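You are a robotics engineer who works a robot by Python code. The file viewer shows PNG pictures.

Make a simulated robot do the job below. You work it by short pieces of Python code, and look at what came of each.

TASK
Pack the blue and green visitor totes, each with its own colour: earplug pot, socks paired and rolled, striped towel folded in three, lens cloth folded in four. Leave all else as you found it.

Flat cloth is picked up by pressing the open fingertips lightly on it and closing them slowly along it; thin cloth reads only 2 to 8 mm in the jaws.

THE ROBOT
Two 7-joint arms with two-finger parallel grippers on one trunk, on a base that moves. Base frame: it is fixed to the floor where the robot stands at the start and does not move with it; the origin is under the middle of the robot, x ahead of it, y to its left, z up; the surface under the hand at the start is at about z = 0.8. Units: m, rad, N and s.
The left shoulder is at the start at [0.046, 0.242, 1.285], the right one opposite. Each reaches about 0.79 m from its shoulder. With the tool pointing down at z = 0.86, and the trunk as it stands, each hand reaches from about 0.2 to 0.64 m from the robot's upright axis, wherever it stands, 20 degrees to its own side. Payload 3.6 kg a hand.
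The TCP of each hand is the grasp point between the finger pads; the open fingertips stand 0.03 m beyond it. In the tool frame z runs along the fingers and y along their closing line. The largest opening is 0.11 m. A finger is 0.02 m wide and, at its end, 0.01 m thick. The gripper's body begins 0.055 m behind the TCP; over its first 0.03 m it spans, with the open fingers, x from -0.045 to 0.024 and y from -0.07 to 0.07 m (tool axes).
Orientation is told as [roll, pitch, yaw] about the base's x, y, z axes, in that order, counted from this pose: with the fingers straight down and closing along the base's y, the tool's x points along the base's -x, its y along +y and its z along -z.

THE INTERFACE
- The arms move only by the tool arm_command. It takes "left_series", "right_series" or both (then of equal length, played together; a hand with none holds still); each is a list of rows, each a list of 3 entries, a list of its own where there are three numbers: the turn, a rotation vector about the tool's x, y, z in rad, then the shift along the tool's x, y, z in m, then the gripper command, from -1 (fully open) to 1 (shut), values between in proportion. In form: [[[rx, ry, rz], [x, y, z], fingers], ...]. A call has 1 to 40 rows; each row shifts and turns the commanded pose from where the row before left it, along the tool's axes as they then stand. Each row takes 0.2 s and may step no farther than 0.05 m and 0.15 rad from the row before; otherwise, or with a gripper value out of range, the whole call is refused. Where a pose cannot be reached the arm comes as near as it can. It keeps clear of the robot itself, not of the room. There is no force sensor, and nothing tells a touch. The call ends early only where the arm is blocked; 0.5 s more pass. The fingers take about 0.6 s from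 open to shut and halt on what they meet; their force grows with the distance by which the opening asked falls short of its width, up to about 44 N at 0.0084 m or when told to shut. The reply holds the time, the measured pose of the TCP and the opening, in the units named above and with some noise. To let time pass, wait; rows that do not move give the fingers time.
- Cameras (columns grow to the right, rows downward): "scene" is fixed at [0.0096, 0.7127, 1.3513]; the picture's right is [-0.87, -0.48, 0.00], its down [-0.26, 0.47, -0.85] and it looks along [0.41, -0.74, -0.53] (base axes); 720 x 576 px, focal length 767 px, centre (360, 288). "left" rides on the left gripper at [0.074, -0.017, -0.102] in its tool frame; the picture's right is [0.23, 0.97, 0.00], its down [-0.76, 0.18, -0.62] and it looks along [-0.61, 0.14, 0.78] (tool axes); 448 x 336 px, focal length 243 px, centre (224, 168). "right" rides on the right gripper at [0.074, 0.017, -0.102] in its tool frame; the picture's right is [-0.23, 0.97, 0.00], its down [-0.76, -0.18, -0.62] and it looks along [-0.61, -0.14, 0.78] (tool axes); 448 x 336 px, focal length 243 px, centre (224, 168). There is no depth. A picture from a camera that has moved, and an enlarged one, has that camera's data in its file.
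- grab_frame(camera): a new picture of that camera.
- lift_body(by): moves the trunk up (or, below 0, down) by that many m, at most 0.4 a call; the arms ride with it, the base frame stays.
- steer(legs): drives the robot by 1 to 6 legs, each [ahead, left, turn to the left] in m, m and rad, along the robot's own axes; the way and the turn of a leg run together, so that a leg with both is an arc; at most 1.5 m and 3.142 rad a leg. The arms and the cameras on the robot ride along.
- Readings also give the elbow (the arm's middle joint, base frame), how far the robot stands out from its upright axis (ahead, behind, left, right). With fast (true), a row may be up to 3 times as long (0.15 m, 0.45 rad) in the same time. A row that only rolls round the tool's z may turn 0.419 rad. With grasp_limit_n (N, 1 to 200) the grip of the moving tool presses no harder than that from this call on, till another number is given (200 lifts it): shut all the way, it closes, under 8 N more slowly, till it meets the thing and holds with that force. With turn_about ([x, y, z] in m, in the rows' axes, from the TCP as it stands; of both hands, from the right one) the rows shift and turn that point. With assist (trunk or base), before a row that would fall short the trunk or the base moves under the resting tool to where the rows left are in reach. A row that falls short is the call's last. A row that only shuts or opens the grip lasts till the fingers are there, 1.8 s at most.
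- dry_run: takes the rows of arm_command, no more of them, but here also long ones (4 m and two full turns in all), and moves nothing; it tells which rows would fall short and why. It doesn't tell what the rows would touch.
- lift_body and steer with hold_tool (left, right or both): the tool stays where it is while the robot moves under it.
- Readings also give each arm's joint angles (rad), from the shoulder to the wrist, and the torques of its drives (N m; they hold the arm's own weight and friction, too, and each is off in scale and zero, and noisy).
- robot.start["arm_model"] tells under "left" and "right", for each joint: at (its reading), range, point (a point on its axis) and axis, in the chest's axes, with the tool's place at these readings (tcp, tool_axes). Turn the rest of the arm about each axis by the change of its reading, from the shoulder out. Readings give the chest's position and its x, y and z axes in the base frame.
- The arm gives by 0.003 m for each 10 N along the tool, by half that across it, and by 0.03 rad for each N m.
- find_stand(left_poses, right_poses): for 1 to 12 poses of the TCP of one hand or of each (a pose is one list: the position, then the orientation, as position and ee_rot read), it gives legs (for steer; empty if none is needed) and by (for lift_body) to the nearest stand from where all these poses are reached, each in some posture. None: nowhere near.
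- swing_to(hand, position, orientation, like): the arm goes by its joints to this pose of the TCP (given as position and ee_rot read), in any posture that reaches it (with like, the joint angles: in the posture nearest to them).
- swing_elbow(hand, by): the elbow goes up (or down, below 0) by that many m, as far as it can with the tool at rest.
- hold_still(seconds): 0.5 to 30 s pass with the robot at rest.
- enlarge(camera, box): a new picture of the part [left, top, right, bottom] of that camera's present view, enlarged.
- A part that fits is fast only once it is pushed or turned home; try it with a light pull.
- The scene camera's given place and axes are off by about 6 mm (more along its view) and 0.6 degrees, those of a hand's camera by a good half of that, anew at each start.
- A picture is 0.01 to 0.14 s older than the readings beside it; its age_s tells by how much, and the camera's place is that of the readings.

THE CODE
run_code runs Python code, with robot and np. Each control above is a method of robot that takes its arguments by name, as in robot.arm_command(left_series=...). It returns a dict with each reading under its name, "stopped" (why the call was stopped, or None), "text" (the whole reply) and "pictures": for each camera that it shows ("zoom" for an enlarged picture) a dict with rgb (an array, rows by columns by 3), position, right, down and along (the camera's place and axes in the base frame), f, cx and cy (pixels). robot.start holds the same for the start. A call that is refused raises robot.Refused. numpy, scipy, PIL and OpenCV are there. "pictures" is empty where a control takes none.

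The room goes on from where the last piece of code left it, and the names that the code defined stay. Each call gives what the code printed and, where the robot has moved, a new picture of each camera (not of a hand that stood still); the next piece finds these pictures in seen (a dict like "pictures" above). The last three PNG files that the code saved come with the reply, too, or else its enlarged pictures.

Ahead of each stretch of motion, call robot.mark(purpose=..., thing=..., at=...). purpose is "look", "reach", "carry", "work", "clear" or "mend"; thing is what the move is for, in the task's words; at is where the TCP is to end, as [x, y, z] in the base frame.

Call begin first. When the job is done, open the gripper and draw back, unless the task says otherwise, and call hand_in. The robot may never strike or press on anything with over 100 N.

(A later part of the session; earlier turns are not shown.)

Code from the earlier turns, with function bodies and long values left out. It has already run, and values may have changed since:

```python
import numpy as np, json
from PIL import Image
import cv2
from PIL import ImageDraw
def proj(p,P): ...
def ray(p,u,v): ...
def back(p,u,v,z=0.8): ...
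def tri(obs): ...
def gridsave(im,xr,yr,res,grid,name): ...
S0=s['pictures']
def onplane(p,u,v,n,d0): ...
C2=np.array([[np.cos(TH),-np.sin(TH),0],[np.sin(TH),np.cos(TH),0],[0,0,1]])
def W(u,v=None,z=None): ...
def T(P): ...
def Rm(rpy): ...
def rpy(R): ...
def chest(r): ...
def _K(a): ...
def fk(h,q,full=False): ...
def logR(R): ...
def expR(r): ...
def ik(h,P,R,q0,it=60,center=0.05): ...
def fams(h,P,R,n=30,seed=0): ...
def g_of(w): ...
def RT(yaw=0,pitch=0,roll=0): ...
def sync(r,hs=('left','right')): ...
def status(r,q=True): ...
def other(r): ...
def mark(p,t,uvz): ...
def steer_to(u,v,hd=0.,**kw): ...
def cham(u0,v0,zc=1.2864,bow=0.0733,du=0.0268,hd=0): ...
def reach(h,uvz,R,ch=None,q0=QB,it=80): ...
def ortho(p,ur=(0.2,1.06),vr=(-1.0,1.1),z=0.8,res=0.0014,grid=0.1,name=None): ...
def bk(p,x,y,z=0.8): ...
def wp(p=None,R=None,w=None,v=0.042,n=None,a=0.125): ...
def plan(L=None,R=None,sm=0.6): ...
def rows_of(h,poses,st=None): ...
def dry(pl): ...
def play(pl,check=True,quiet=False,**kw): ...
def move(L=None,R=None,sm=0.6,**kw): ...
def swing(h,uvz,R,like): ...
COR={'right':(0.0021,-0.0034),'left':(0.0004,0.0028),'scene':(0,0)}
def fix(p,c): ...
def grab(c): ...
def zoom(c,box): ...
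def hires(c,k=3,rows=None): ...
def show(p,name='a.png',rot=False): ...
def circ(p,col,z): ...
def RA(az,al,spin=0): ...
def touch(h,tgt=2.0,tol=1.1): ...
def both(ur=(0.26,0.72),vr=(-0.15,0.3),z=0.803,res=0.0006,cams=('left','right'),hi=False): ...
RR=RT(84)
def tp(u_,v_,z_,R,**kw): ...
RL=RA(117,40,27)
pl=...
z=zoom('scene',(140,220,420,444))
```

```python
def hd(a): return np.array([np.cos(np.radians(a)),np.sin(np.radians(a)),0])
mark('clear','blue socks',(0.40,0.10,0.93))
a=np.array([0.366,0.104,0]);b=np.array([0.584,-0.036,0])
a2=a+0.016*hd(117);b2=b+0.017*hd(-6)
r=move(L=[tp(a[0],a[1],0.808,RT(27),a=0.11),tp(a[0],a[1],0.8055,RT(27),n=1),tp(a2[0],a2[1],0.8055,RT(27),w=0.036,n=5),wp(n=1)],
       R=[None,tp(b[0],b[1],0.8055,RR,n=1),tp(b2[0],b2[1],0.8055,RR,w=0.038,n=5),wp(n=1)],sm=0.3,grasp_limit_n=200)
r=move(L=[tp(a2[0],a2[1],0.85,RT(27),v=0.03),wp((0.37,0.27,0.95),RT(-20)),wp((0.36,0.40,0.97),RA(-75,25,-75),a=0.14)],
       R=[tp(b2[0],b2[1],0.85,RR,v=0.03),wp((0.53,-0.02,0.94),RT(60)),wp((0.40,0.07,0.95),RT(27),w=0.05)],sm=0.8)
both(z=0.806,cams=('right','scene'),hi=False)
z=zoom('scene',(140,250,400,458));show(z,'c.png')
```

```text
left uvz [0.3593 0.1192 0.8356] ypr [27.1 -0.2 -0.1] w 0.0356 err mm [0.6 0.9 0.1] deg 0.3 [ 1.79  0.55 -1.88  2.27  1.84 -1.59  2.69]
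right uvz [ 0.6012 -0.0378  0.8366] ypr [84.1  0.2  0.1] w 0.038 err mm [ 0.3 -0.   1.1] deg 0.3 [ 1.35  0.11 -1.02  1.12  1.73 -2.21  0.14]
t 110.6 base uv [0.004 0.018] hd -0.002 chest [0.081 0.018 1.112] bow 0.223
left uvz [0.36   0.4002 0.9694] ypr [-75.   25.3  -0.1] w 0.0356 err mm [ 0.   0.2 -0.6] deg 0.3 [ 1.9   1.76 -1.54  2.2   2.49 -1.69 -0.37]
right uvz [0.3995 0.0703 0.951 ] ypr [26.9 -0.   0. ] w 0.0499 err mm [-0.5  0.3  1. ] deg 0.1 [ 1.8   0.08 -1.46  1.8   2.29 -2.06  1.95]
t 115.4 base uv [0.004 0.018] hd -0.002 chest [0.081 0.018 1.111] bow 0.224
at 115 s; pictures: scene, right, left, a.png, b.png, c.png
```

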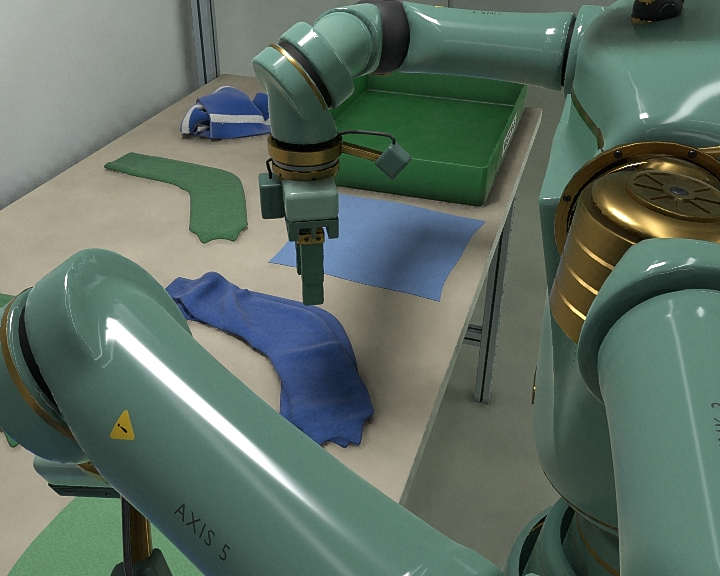

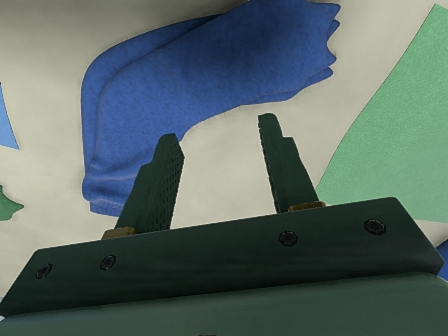

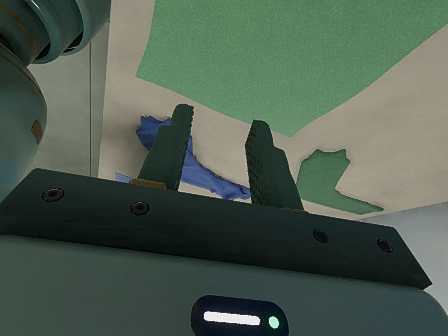

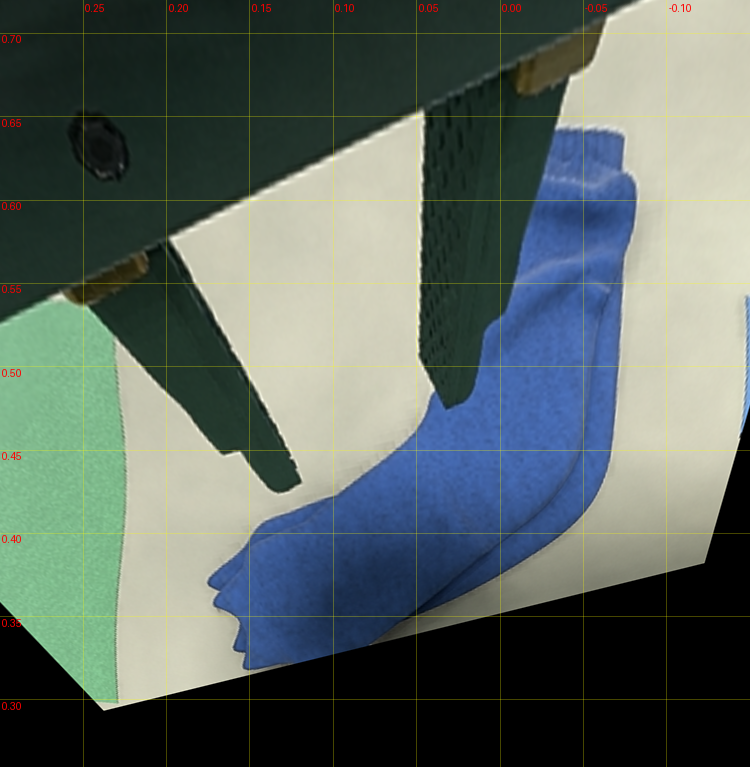

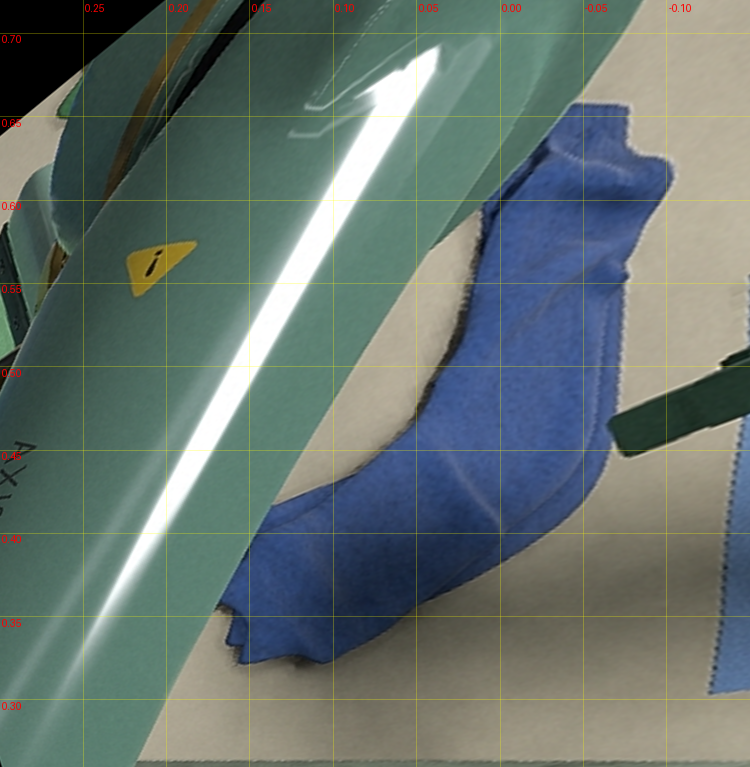

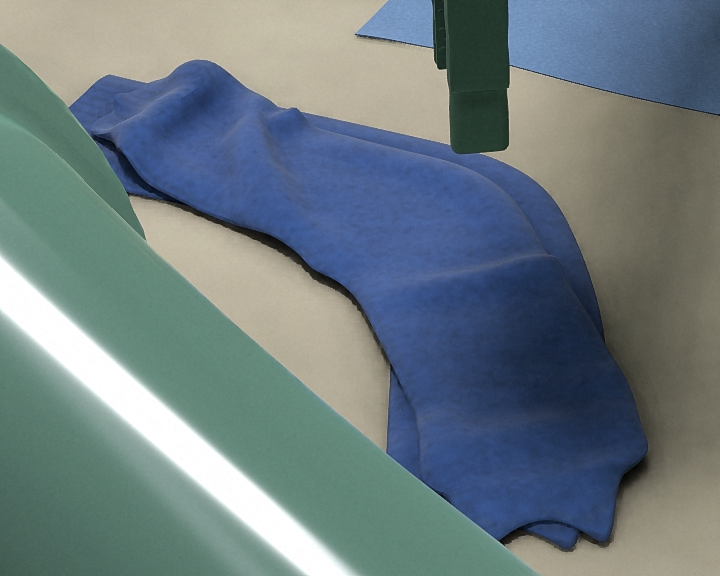

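```python
O=np.array([0.343,0.155,0]);AZ=-64
def sp(s_,z_,al,lat=0,O_=None,az=None,**kw):
    "fingertip middle at s_ along the roll line, height z_, lean al (+ = fingers point forward)"
    az=AZ if az is None else az;o=O if O_ is None else O_
    p=o+s_*hd(az)+lat*hd(az+90)
    return tp(p[0],p[1],z_,RA(az,al,az+90),**kw)
mark('reach','blue socks',(0.35,0.14,0.833))
r=move(R=[sp(0.016,0.85,8,w=0.04,v=0.03),sp(0.016,0.815,8,v=0.02),sp(0.016,0.8012,8,v=0.007)],sm=0.6)
show(zoom('right',(124,40,364,220)),'a.png');show(zoom('scene',(270,370,390,466)),'b.png')
```

```text
left uvz [0.3597 0.4001 0.9697] ypr [-75.   25.3  -0.1] w 0.0356 err mm [-0.3  0.1 -0.3] deg 0.3 [ 1.9   1.76 -1.54  2.2   2.49 -1.69 -0.37]
right uvz [0.3482 0.1454 0.834 ] ypr [25.9 -0.2 -8. ] w 0.04 err mm [-0.   1.   3.1] deg 0.2 [ 1.61 -0.26 -1.7   1.57  2.03 -2.    2.06]
t 117.5 base uv [0.004 0.018] hd -0.002 chest [0.08  0.018 1.112] bow 0.223
at 118 s; pictures: scene, right, a.png, b.png
```

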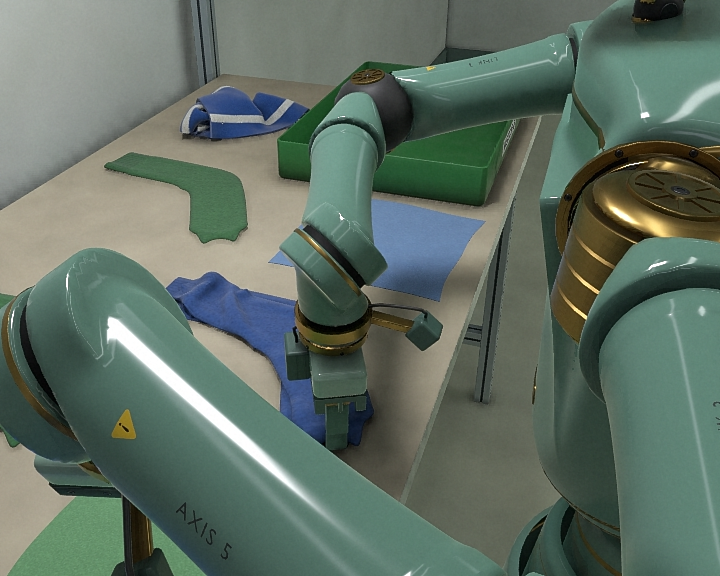

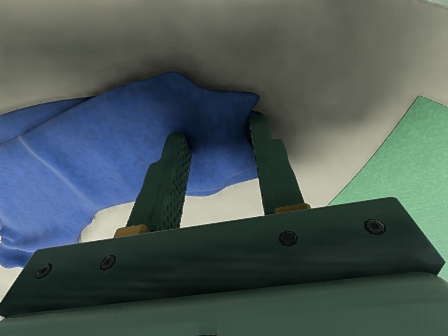

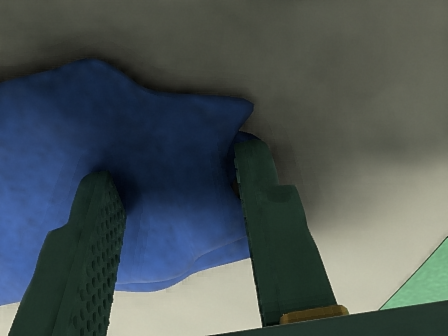

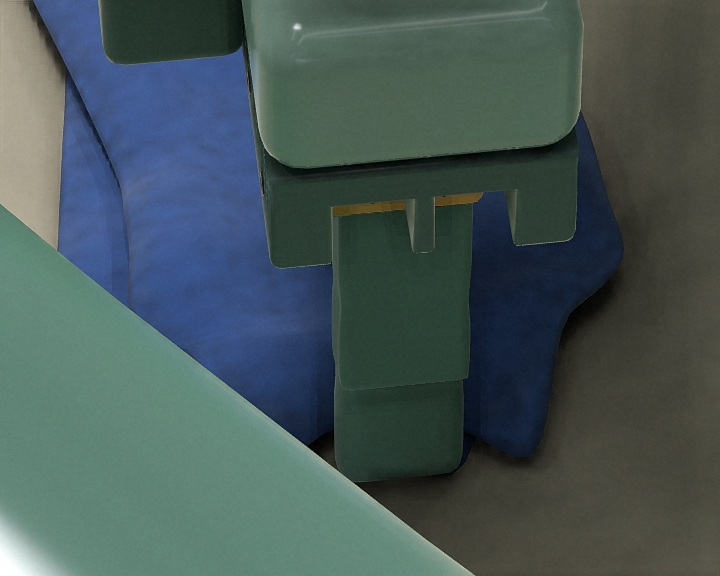

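```python
mark('work','blue socks rolled',(0.39,0.06,0.845))
r=move(R=[sp(0.033,0.8035,10,w=0.004,n=6),wp(w=0.0,n=1)],sm=0,grasp_limit_n=25)
show(zoom('right',(124,40,364,220)),'a.png');show(zoom('scene',(270,360,390,456)),'b.png')
```

```text
left uvz [0.36   0.4002 0.9694] ypr [-75.   25.3  -0.1] w 0.0356 err mm [ 0.   0.2 -0.6] deg 0.3 [ 1.9   1.76 -1.54  2.2   2.49 -1.69 -0.37]
right uvz [0.355  0.1306 0.8341] ypr [25.8 -0.  -9.9] w 0.0044 err mm [-0.1  0.6  1.1] deg 0.2 [ 1.64 -0.23 -1.72  1.6   2.05 -2.01  2.07]
t 120.0 base uv [0.004 0.018] hd -0.002 chest [0.081 0.018 1.111] bow 0.224
at 120 s; pictures: scene, right, a.png, b.png
```

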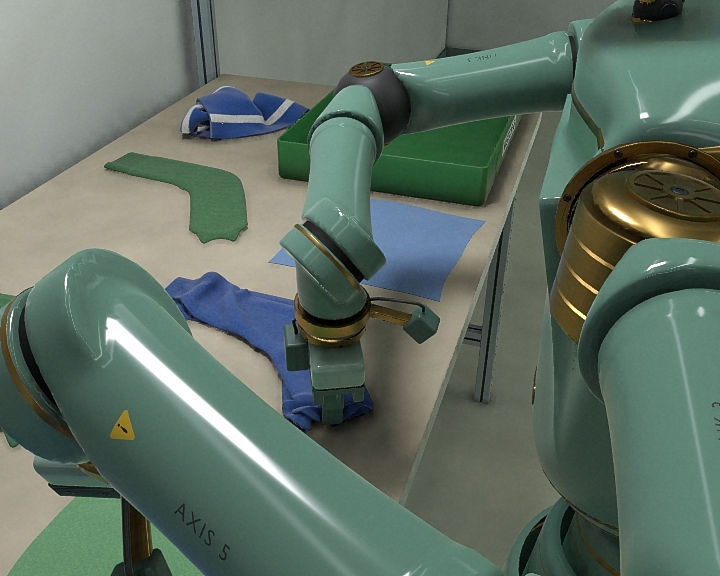

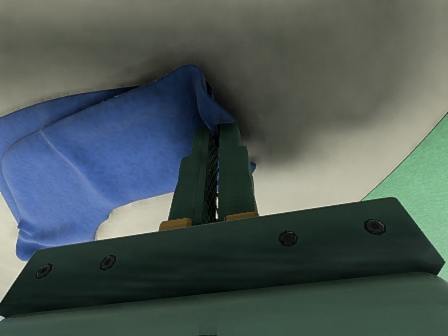

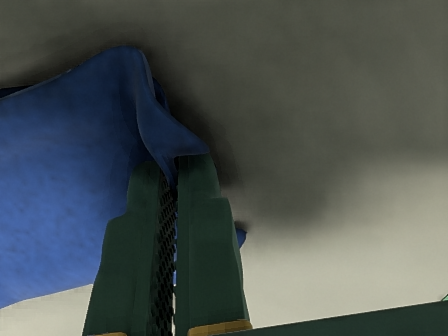

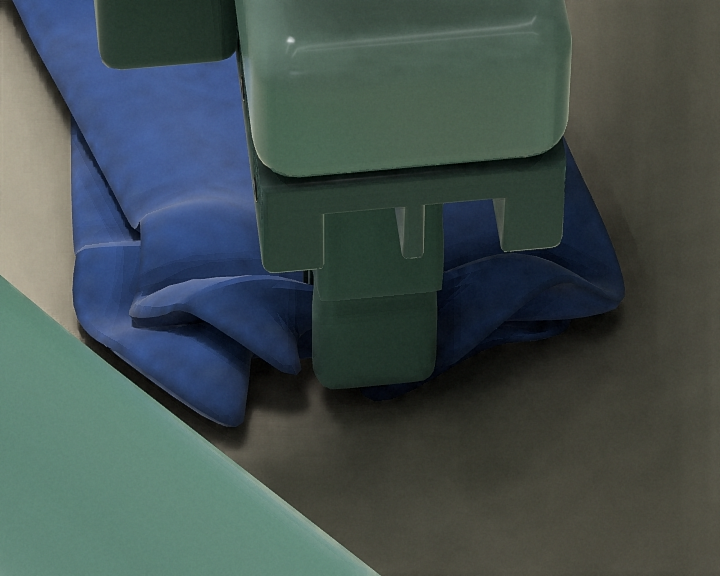

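```python
r=move(R=[sp(0.042,0.825,0,v=0.012,a=0.1),sp(0.062,0.838,-18,v=0.012,a=0.1)],sm=0.5)
show(zoom('right',(104,20,364,215)),'a.png');show(zoom('scene',(265,345,395,449)),'b.png');show(zoom('left',(120,100,200,160)),'c.png')
```

```text
left uvz [0.36   0.4    0.9695] ypr [-75.   25.3  -0.1] w 0.0356 err mm [-0.   0.  -0.5] deg 0.3 [ 1.9   1.76 -1.54  2.19  2.48 -1.69 -0.37]
right uvz [0.3739 0.0908 0.8676] ypr [25.9  0.2 18. ] w 0.0042 err mm [-0.3 -0.1  1.1] deg 0.3 [ 1.42  0.17 -1.4   1.88  1.92 -1.79  1.76]
t 121.8 base uv [0.004 0.018] hd -0.002 chest [0.081 0.018 1.112] bow 0.223
at 122 s; pictures: scene, right, a.png, b.png, c.png
```

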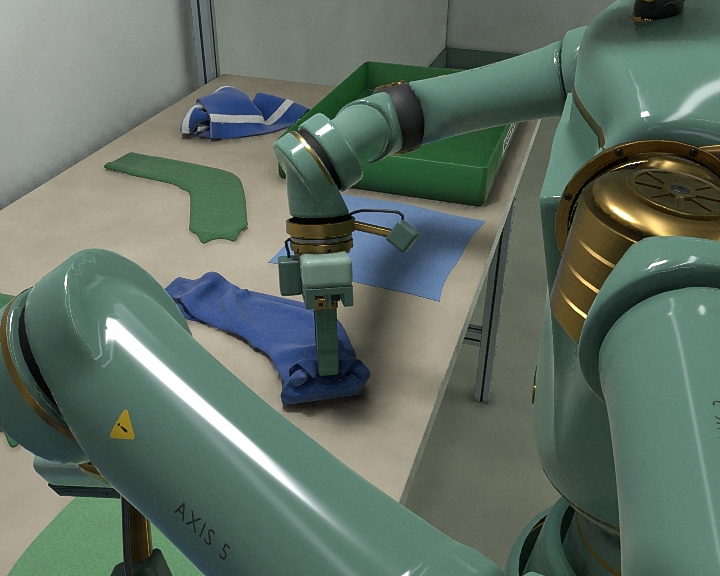

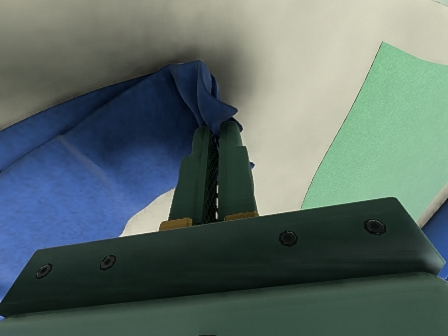

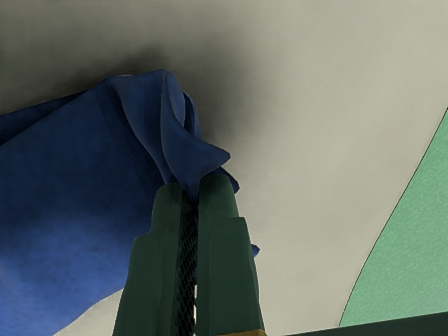

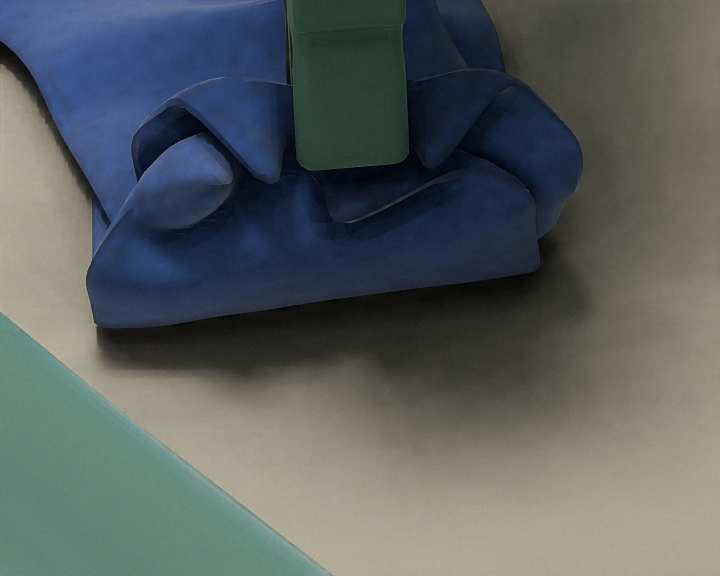

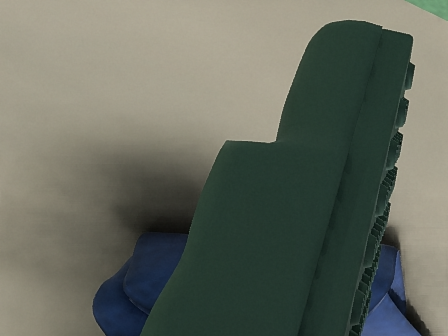

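```python
r=move(R=[sp(0.09,0.835,-35,v=0.015,a=0.11),sp(0.112,0.820,-45,v=0.012,a=0.11),wp(w=0.016,n=2),wp(n=1),sp(0.135,0.835,-45,v=0.012),sp(0.13,0.87,-25,v=0.025,w=0.035)],sm=0.4,grasp_limit_n=200)
show(zoom('right',(84,10,384,235)),'a.png');show(zoom('scene',(265,325,395,429)),'b.png');show(zoom('left',(120,100,200,160)),'c.png')
```

```text
left uvz [0.3602 0.4    0.9693] ypr [-75.   25.3  -0.1] w 0.0356 err mm [ 0.2 -0.  -0.7] deg 0.3 [ 1.9   1.76 -1.54  2.19  2.48 -1.69 -0.37]
right uvz [0.4059 0.0263 0.8983] ypr [25.8  0.2 25.1] w 0.0346 err mm [ 0.3 -0.4  1.1] deg 0.3 [ 1.4   0.41 -1.25  1.95  2.06 -1.76  1.56]
t 125.5 base uv [0.004 0.018] hd -0.002 chest [0.081 0.018 1.112] bow 0.223
at 125 s; pictures: scene, right, a.png, b.png, c.png
```

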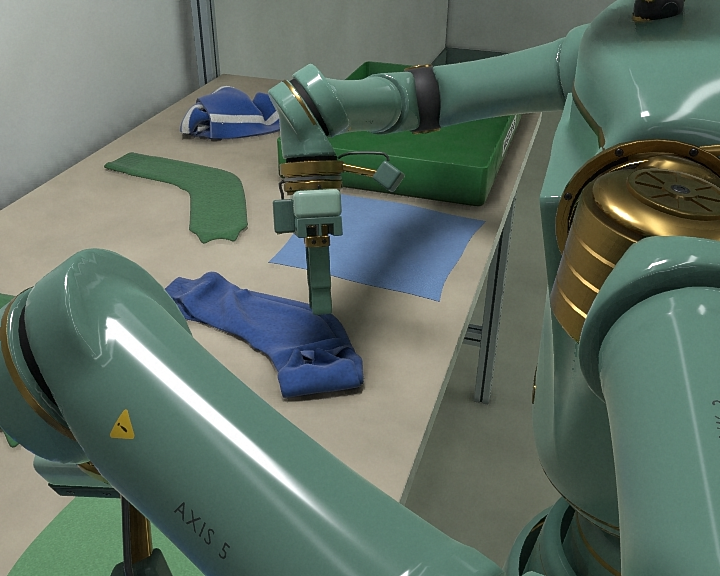

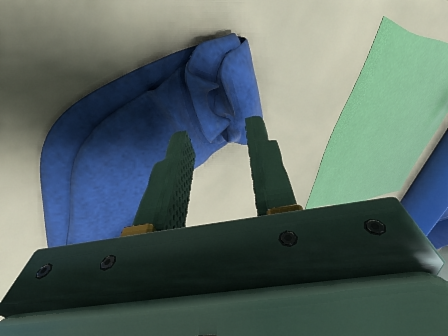

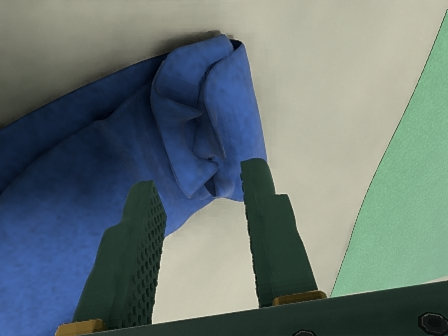

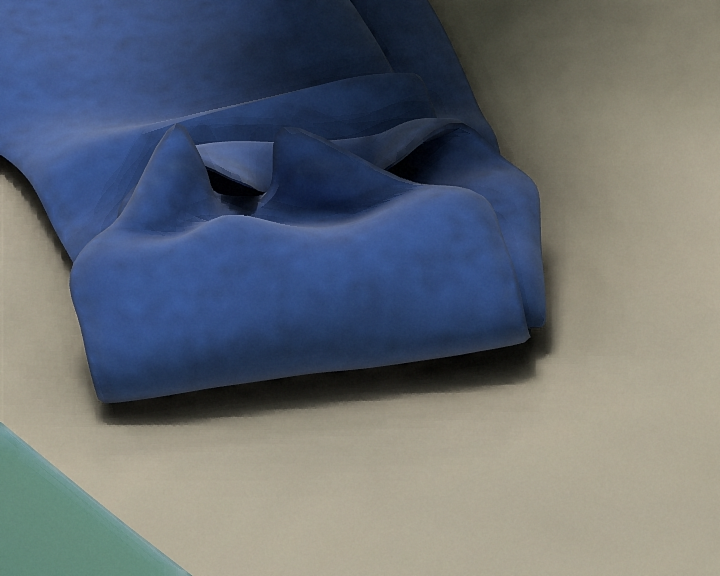

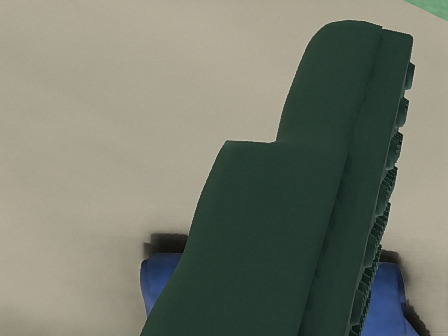

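```python
from scipy.optimize import least_squares
cor=[((354,510),(0.297,0.234,0.8)),((112,452.5),(0.546,0.238,0.8)),((13,446.5),(0.605,0.237,0.802)),((152.5,305),(0.642,0.002,0.804)),((188,278.5),(0.634,-0.077,0.803)),((269,262),(0.547,-0.154,0.8)),((104,166),(0.962,-0.367,0.804)),((121,152.5),(0.946,-0.443,0.803)),((305,443),(0.371,0.171,0.802)),((339,443),(0.3283,0.1813,0.823)),((239,327),(0.502,0.032,0.823))]
sc0=dict(S0['scene'])
def scam(x,p):
    R=expR(x[3:]);q=dict(p);q['position']=p['position']+x[:3]
    for k in('right','down','along'):q[k]=R@p[k]
    return q
def res_(x):
    q=scam(x,sc0);return np.r_[np.concatenate([(proj(q,W(P))[0]-uv)/2.5 for uv,P in cor]),x[:3]/0.008,x[3:]/0.012]
SX=least_squares(res_,np.zeros(6)).x;print(SX,(res_(SX)[:-6]*2.5).round(1))
def fix(p,c):
    if p.get('fixed'):return p
    if c=='scene': p=scam(SX,p)
    else:
        p=dict(p);a,b=COR[c];p['position']=p['position']+a*p['right']+b*p['down']
    p['fixed']=True;return p
def rollview(ps,z=0.812,srange=(-0.02,0.3),name='a.png',res=0.0004,lat=0.1):
    ims=[]
    for p in ps:
        S,Lt=np.meshgrid(np.arange(srange[0],srange[1],res),np.arange(lat,-lat,-res))
        P=O+S[...,None]*hd(AZ)+Lt[...,None]*hd(AZ+90);P[...,2]=z
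        uv,d=proj(p,P@C2.T);uv[d<0.01]=-10
        I=Image.fromarray(cv2.remap(p['rgb'],(uv[...,0]-.5).astype('f4'),(uv[...,1]-.5).astype('f4'),cv2.INTER_CUBIC));D=ImageDraw.Draw(I,'RGBA')
        for s_ in np.arange(np.ceil(srange[0]/.02)*.02,srange[1],.02):
            x=(s_-srange[0])/res;D.line([(x,0),(x,I.height)],fill=(255,255,0,60));D.text((x+1,1),f'{s_:.2f}',fill='red')
        for l in np.arange(-0.1,0.1,.02):
            y=(lat-l)/res;D.line([(0,y),(I.width,y)],fill=(255,255,0,60 if abs(l)>1e-6 else 140));D.text((1,y),f'{l:.2f}',fill='red')
        ims.append(np.array(I))
    Image.fromarray(np.vstack(ims)).save(name)
def SL(P): d=np.array(P)-O;return np.array([d@hd(AZ),d@hd(AZ+90),P[2]]).round(4)
zr=zoom('right',(84,10,384,235));zs=zoom('scene',(265,325,395,429))
for a_,b_ in(((243,40),(533,335)),((219,197),(177,126))):
    X,e=tri([(zr,*a_),(zs,*b_)]);print(SL(T(X)),e)
rollview([hires('right',2,2),zoom('scene',(200,280,420,456))])
```

```text
[ 0.0065 -0.0237 -0.0439 -0.0152 -0.01   -0.0003] [ -1.    4.  -11.9   2.4  34.3  -7.   -8.3   0.9  -5.8  -2.   -1.3  -1.   -8.2  -0.3   7.3  -0.6  -5.2   2.6  -0.7   2.7  -2.5  -1.3]
[ 0.0697 -0.0363  0.8103] [array([-0.1, -1.7]), array([-4.4, -0.6])]
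[0.1119 0.0269 0.8358] [array([-0.2, -3.7]), array([-9.4, -5.1])]
at 125 s; pictures: a.png
```

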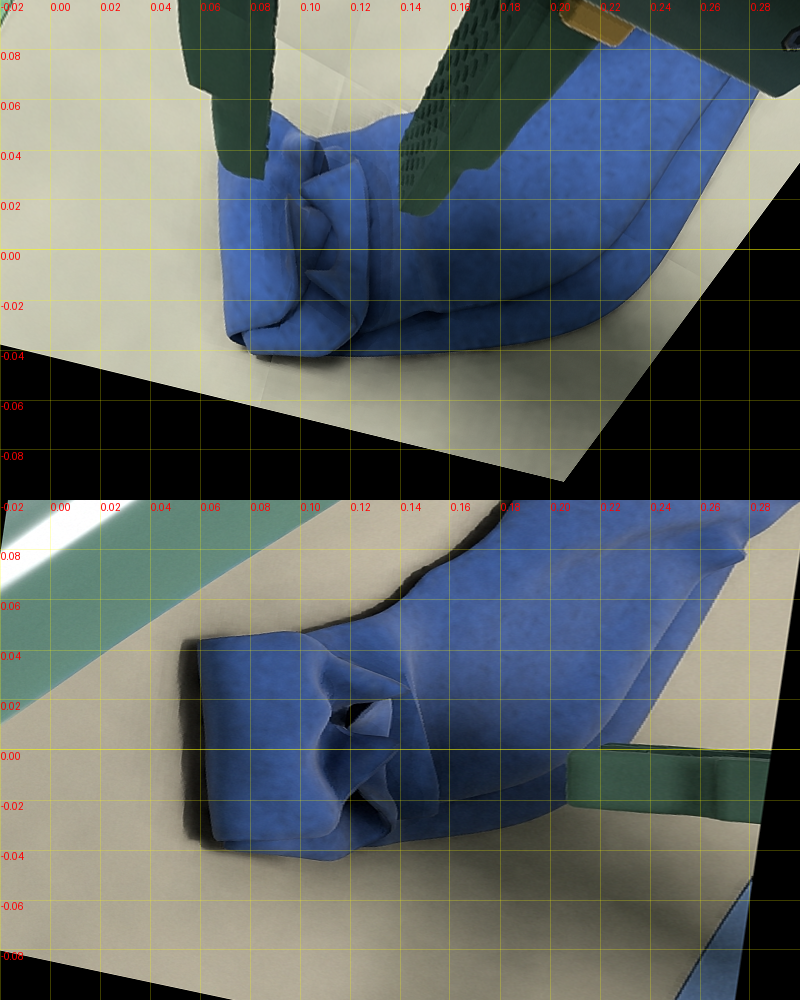

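```python
cor[2]=((13,446.5),(0.643,0.261,0.802));cor.append(((62,437),(0.606,0.237,0.802)))
SX=least_squares(res_,np.zeros(6)).x;print(SX,(res_(SX)[:-6]*2.5).round(1))
r=move(R=[sp(0.07,0.845,15,lat=0.004,w=0.038,v=0.025),sp(0.076,0.82,20,lat=0.004,v=0.015),sp(0.078,0.8075,20,lat=0.004,v=0.007)],sm=0.5)
show(zoom('right',(104,20,364,215)),'a.png')
r=move(R=[sp(0.081,0.808,18,lat=0.004,w=0.006,n=5),wp(w=0.0,n=1)],sm=0,grasp_limit_n=25)
show(zoom('right',(104,20,364,215)),'b.png');show(zoom('scene',(265,325,395,429)),'c.png')
```

```text
[ 0.0019 -0.0013 -0.0067 -0.0007  0.0029 -0.0087] [-0.1 -1.5  1.2  0.2  2.  -0.4 -2.1  2.1 -1.8 -0.8 -0.5 -0.  -5.9 -0.3  8.6 -1.  -2.3  0.3  0.6  0.8  1.3  0.1 -0.5  0.8]
left uvz [0.36   0.4003 0.9694] ypr [-75.   25.3  -0.1] w 0.0356 err mm [ 0.   0.3 -0.6] deg 0.3 [ 1.9   1.76 -1.54  2.19  2.48 -1.69 -0.37]
right uvz [0.3766 0.0965 0.8372] ypr [ 25.9   0.  -19.9] w 0.0374 err mm [0.3 0.6 1.5] deg 0.2 [ 1.74 -0.24 -1.82  1.59  2.15 -2.07  2.1 ]
t 127.9 base uv [0.004 0.018] hd -0.002 chest [0.081 0.019 1.112] bow 0.223
left uvz [0.36   0.4002 0.9694] ypr [-75.   25.3  -0.1] w 0.0356 err mm [ 0.   0.2 -0.6] deg 0.3 [ 1.9   1.76 -1.54  2.19  2.48 -1.69 -0.37]
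right uvz [0.3777 0.093  0.8377] ypr [ 26.   -0.  -18.1] w 0.006 err mm [-0.3  0.7  1.2] deg 0.1 [ 1.73 -0.2  -1.8   1.62  2.13 -2.05  2.08]
t 130.1 base uv [0.004 0.018] hd -0.002 chest [0.081 0.019 1.112] bow 0.223
at 130 s; pictures: scene, right, a.png, b.png, c.png
```

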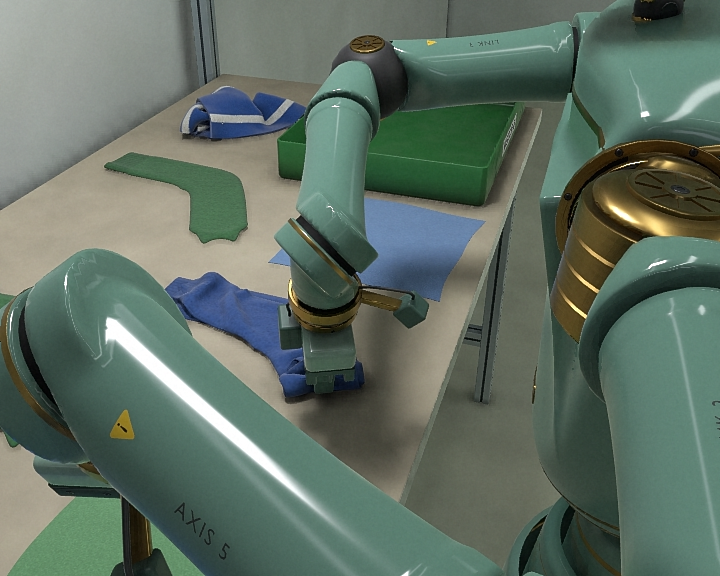

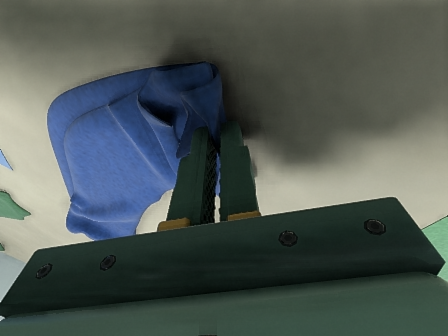

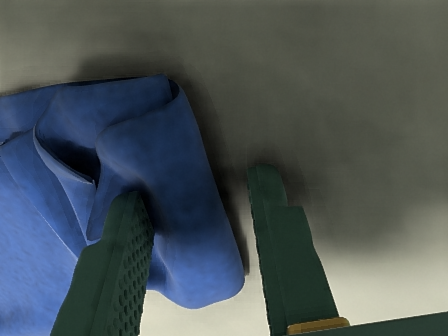

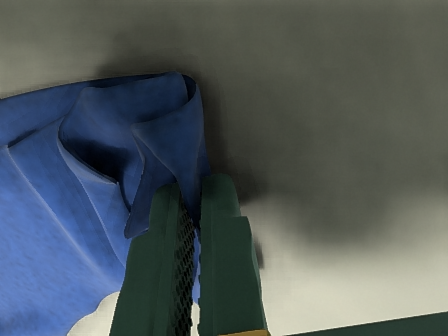

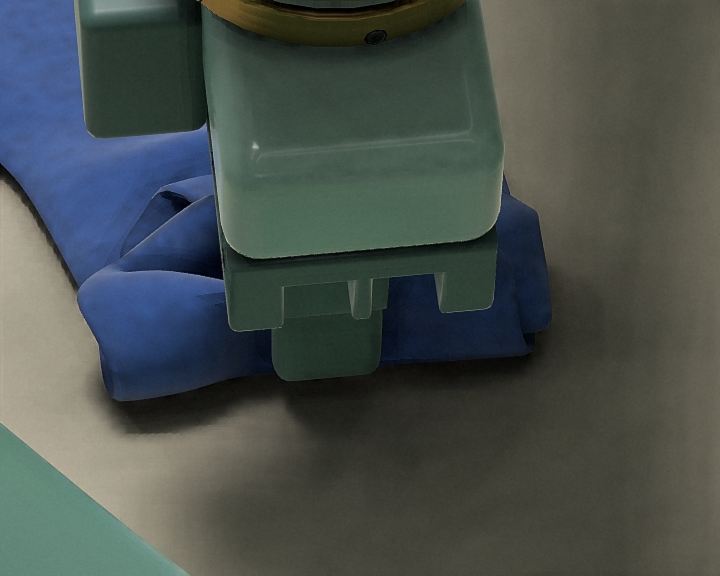

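```python
mark('work','blue socks rolled',(0.42,0.0,0.85))
la=0.005
r=move(R=[sp(0.087,0.826,5,la,v=0.014,a=0.12),sp(0.105,0.846,-15,la,v=0.014,a=0.12),sp(0.135,0.85,-33,la,v=0.014,a=0.12),sp(0.162,0.832,-45,la,v=0.012,a=0.12)],sm=0.6)
show(zoom('right',(104,20,364,215)),'a.png');show(zoom('scene',(255,305,385,409)),'b.png')
```

```text
left uvz [0.36   0.4002 0.9694] ypr [-75.   25.3  -0.1] w 0.0356 err mm [ 0.   0.2 -0.6] deg 0.3 [ 1.9   1.76 -1.54  2.19  2.48 -1.69 -0.37]
right uvz [ 0.4281 -0.0075  0.8539] ypr [26.1 -0.1 45.1] w 0.0055 err mm [0.3 0.  0.7] deg 0.2 [ 1.11  0.55 -1.07  1.81  2.14 -1.58  1.06]
t 132.9 base uv [0.004 0.018] hd -0.002 chest [0.081 0.018 1.112] bow 0.223
at 133 s; pictures: scene, right, a.png, b.png
```

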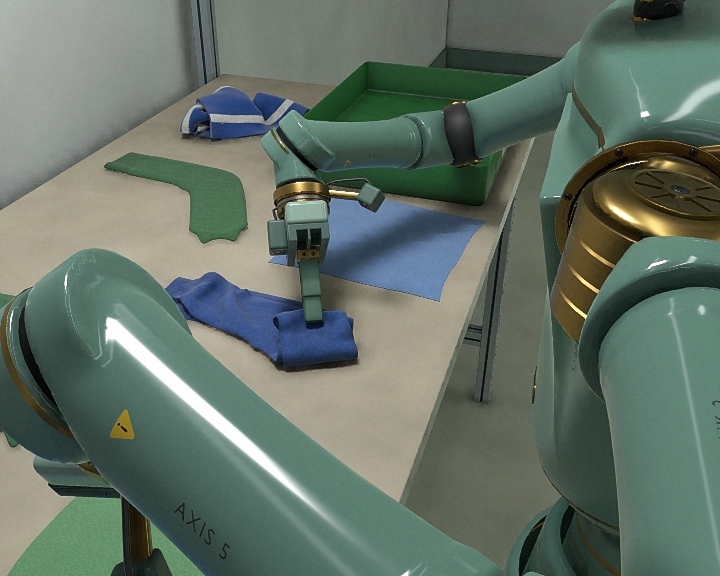

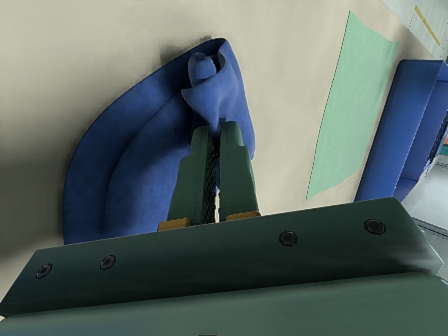

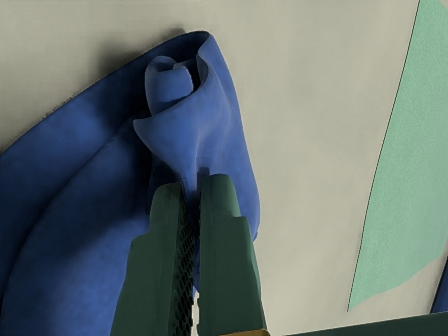

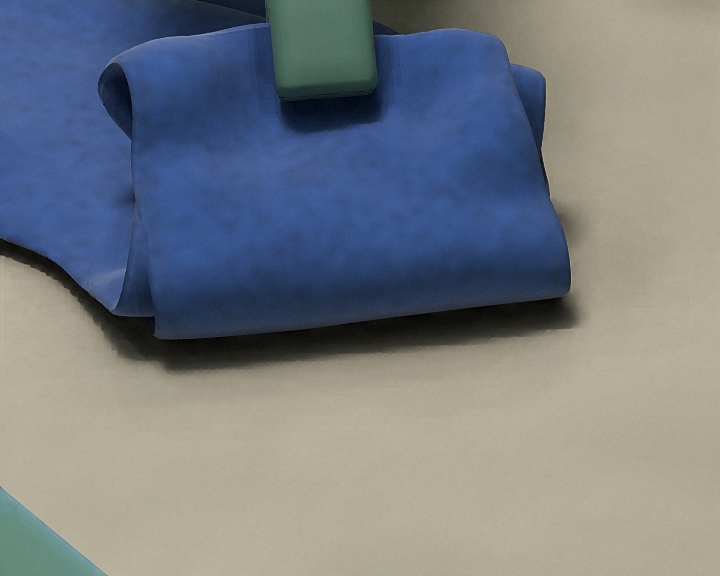

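```python
r=move(R=[sp(0.170,0.821,-45,la,v=0.01),wp(w=0.018,n=2),wp(n=1),sp(0.192,0.836,-45,la,v=0.012),sp(0.175,0.875,-15,la,v=0.025,w=0.04)],sm=0.4,grasp_limit_n=200)
rollview([hires('right',2,2),zoom('scene',(200,270,420,446))],z=0.815,srange=(0.05,0.37),lat=0.1)
show(zoom('scene',(255,295,385,399)),'b.png')
```

```text
left uvz [0.36   0.4002 0.9693] ypr [-75.   25.3  -0.1] w 0.0356 err mm [ 0.   0.2 -0.7] deg 0.3 [ 1.9   1.76 -1.54  2.19  2.48 -1.69 -0.37]
right uvz [ 0.4273 -0.0073  0.9053] ypr [25.6  0.1 15. ] w 0.0403 err mm [-0.3 -0.2  1.3] deg 0.5 [ 1.54  0.44 -1.35  1.94  2.12 -1.85  1.6 ]
t 136.2 base uv [0.004 0.018] hd -0.002 chest [0.08  0.019 1.112] bow 0.223
at 136 s; pictures: scene, right, a.png, b.png
```

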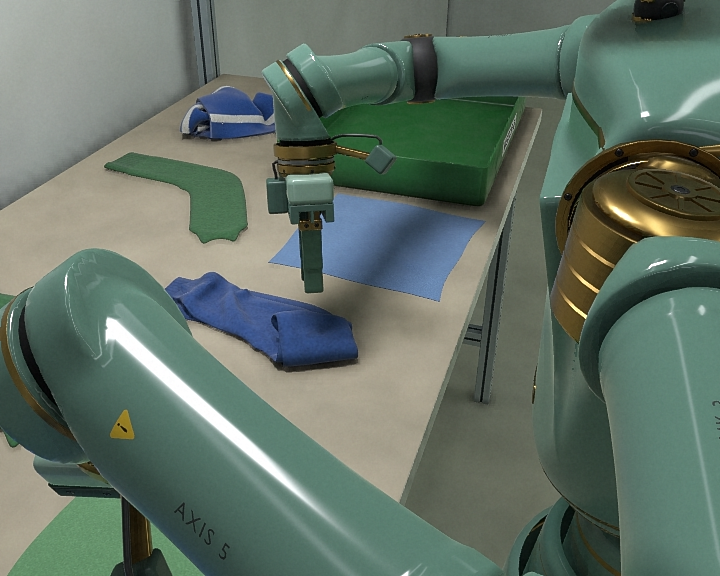

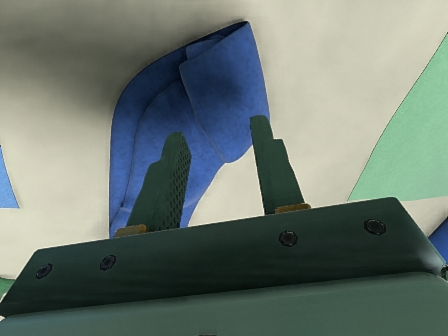

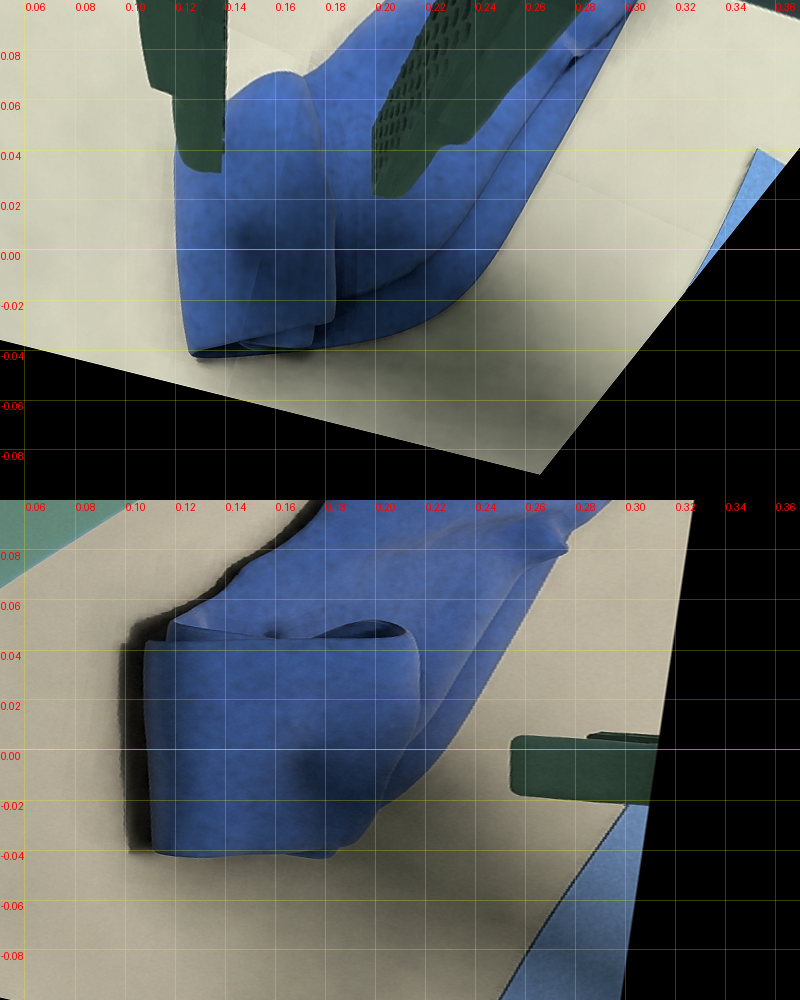

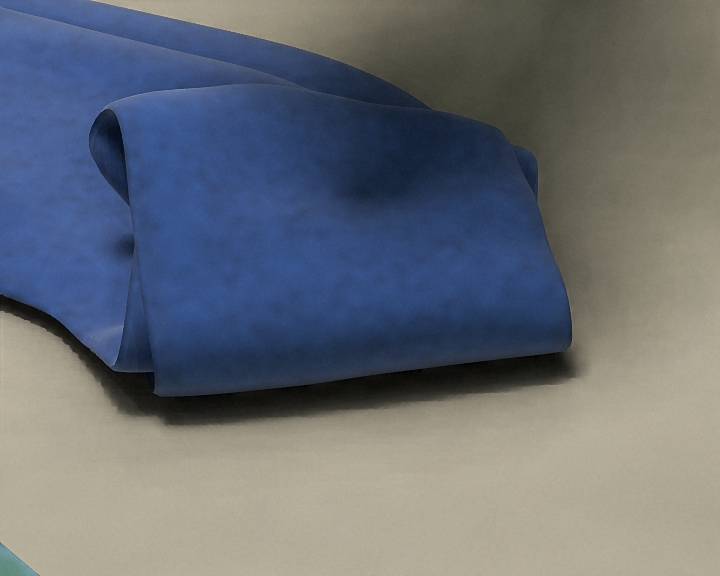

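```python
def sq(s_,lat,z_,al,az,**kw):
    p=O+s_*hd(AZ)+lat*hd(AZ+90)
    return tp(p[0],p[1],z_,RA(az,al,az+90),**kw)
del cor[6:8];SX=least_squares(res_,np.zeros(6)).x;print(SX,(res_(SX)[:-6]*2.5).round(1))
la=0.004
r=move(R=[sp(0.122,0.85,18,la,w=0.04,v=0.025),sp(0.127,0.822,24,la,v=0.015),sp(0.130,0.810,24,la,v=0.007)],sm=0.5)
show(zoom('right',(104,20,364,215)),'a.png')
r=move(R=[sp(0.133,0.810,20,la,w=0.008,n=5),wp(w=0.0,n=1)],sm=0,grasp_limit_n=25)
show(zoom('right',(104,20,364,215)),'b.png')
for al in(-25,-32,-40):
    pl=plan(R=[sq(0.139,0.006,0.83,8,-60,v=0.014),sq(0.158,0.014,0.853,-8,-48,v=0.014),sq(0.19,0.032,0.858,-20,-28,v=0.014),sq(0.218,0.05,0.836,al,-8,v=0.012)],sm=0.6)
    print(al,dry(pl))
```

```text
[ 0.0006 -0.0039 -0.0067  0.0003  0.0032 -0.0047] [-0.5 -0.9  1.1  0.   2.  -1.  -1.4  1.6 -1.  -1.2  0.4 -0.3 -2.3  0.5  0.5  1.2  1.7 -0.1 -0.5  0.4]
left uvz [0.36   0.4003 0.9693] ypr [-75.   25.3  -0.1] w 0.0356 err mm [ 0.   0.3 -0.7] deg 0.3 [ 1.9   1.76 -1.54  2.19  2.48 -1.69 -0.37]
right uvz [0.3989 0.0509 0.8386] ypr [ 26.2  -0.  -23.9] w 0.0403 err mm [ 0.7 -0.   1.2] deg 0.2 [ 1.77 -0.13 -1.85  1.68  2.15 -2.11  2.1 ]
t 138.7 base uv [0.004 0.018] hd -0.002 chest [0.08  0.019 1.113] bow 0.222
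left uvz [0.3599 0.4002 0.9694] ypr [-75.   25.3  -0.1] w 0.0356 err mm [-0.1  0.2 -0.6] deg 0.3 [ 1.9   1.76 -1.54  2.19  2.48 -1.69 -0.37]
right uvz [0.4008 0.0466 0.8399] ypr [ 26.2  -0.  -20.1] w 0.0062 err mm [0.4 0.2 1.7] deg 0.2 [ 1.75 -0.07 -1.81  1.72  2.11 -2.08  2.06]
t 140.6 base uv [0.004 0.018] hd -0.002 chest [0.08  0.019 1.113] bow 0.222
-25 every row is in reach
-32 every row is in reach
-40 every row is in reach
at 141 s; pictures: scene, right, a.png, b.png
```

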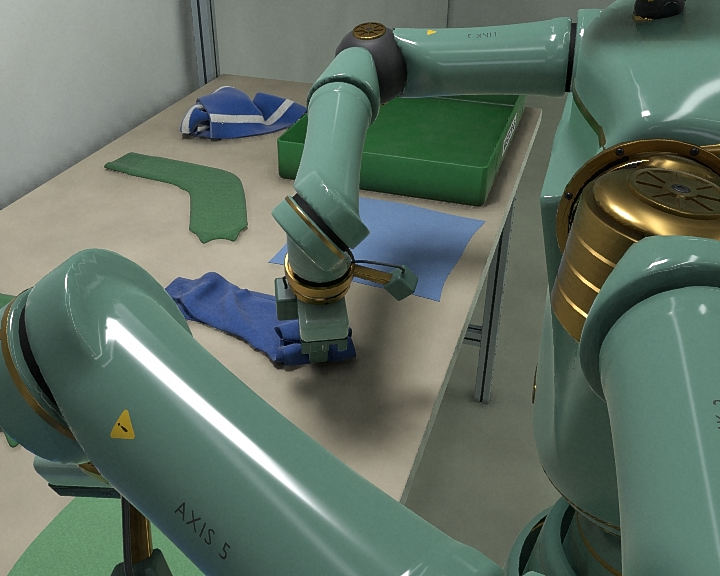

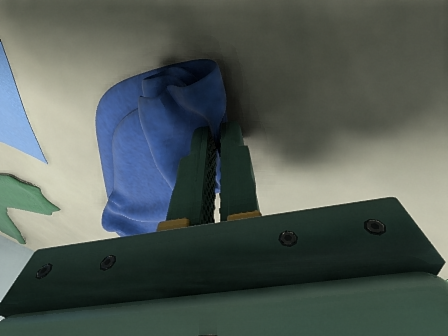

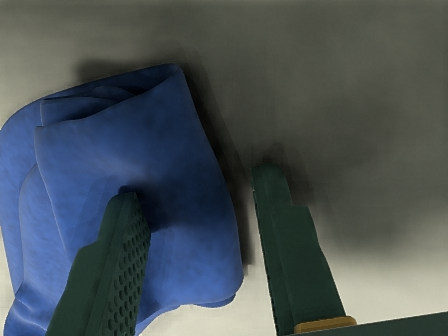

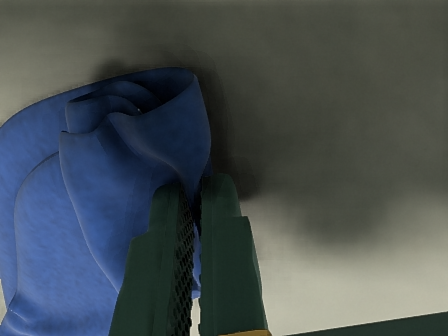

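```python
mark('work','blue socks rolled',(0.50,-0.02,0.86))
r=move(R=[sq(0.139,0.006,0.83,8,-60,v=0.014),sq(0.158,0.014,0.853,-8,-48,v=0.014),sq(0.19,0.032,0.858,-22,-28,v=0.014),sq(0.218,0.05,0.836,-38,-8,v=0.012)],sm=0.6)
show(zoom('right',(104,20,364,215)),'a.png');show(zoom('scene',(215,275,355,387)),'b.png')
```

```text
left uvz [0.3601 0.4002 0.9693] ypr [-75.   25.3  -0.1] w 0.0356 err mm [ 0.1  0.2 -0.7] deg 0.3 [ 1.9   1.76 -1.54  2.19  2.48 -1.69 -0.37]
right uvz [ 0.5012 -0.0216  0.8606] ypr [82.   0.1 37.7] w 0.0055 err mm [-0.6 -0.   1. ] deg 0.3 [ 1.51  0.12 -1.36  0.98  2.76 -2.45  0.44]
t 144.0 base uv [0.004 0.018] hd -0.002 chest [0.081 0.018 1.112] bow 0.223
at 144 s; pictures: scene, right, a.png, b.png
```

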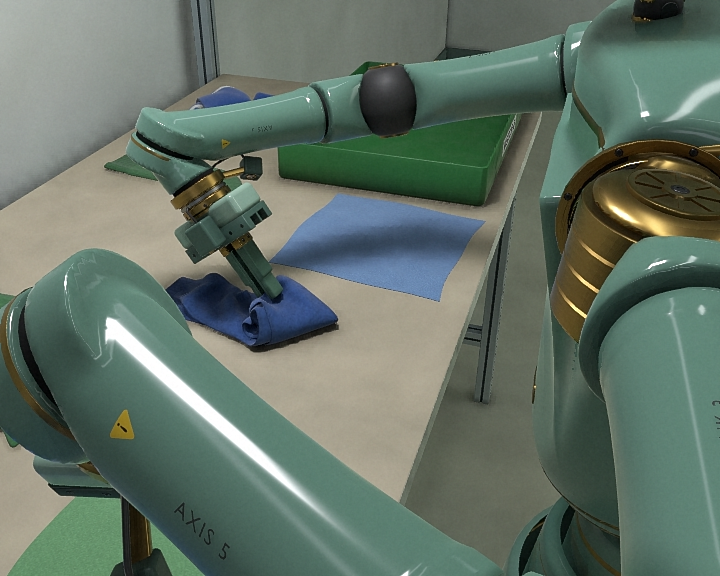

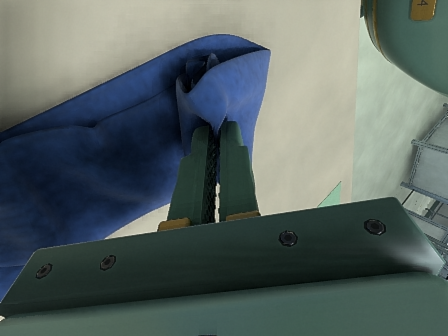

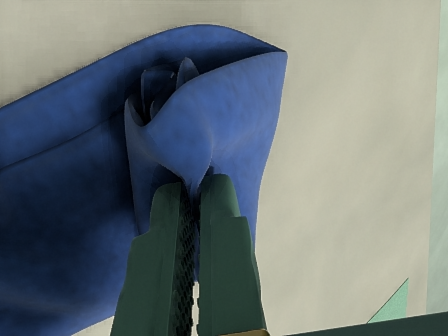

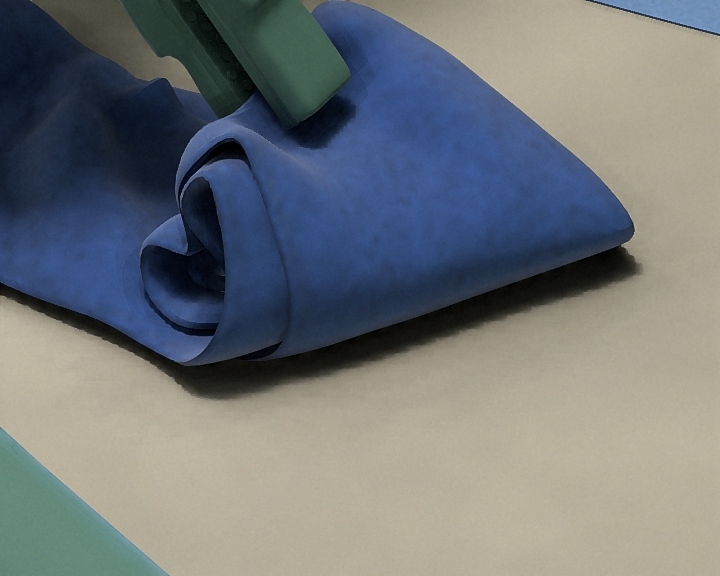

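```python
r=move(R=[sq(0.228,0.069,0.826,-36,-6,v=0.01),wp(w=0.018,n=2),wp(n=1),sq(0.236,0.083,0.845,-32,-6,v=0.012),sq(0.215,0.04,0.885,-8,-10,v=0.025,w=0.05)],sm=0.4,grasp_limit_n=200)
O1=O.copy();AZ1=AZ
O=np.array([0.43,-0.017,0]);AZ=-6
rollview([hires('right',2,2),zoom('scene',(150,250,370,426))],z=0.815,srange=(-0.08,0.24),lat=0.1)
show(zoom('scene',(215,265,355,377)),'b.png')
```

```text
left uvz [0.3601 0.4003 0.9692] ypr [-75.   25.3  -0.1] w 0.0356 err mm [ 0.1  0.3 -0.8] deg 0.3 [ 1.9   1.76 -1.54  2.19  2.48 -1.69 -0.37]
right uvz [ 0.4772 -0.0213  0.9157] ypr [80.   0.1  7.9] w 0.0499 err mm [-0.1  0.1  1. ] deg 0.1 [ 1.57  0.31 -1.3   1.66  2.33 -2.25  0.75]
t 153.5 base uv [0.004 0.018] hd -0.002 chest [0.081 0.019 1.112] bow 0.223
at 153 s; pictures: scene, right, a.png, b.png
```

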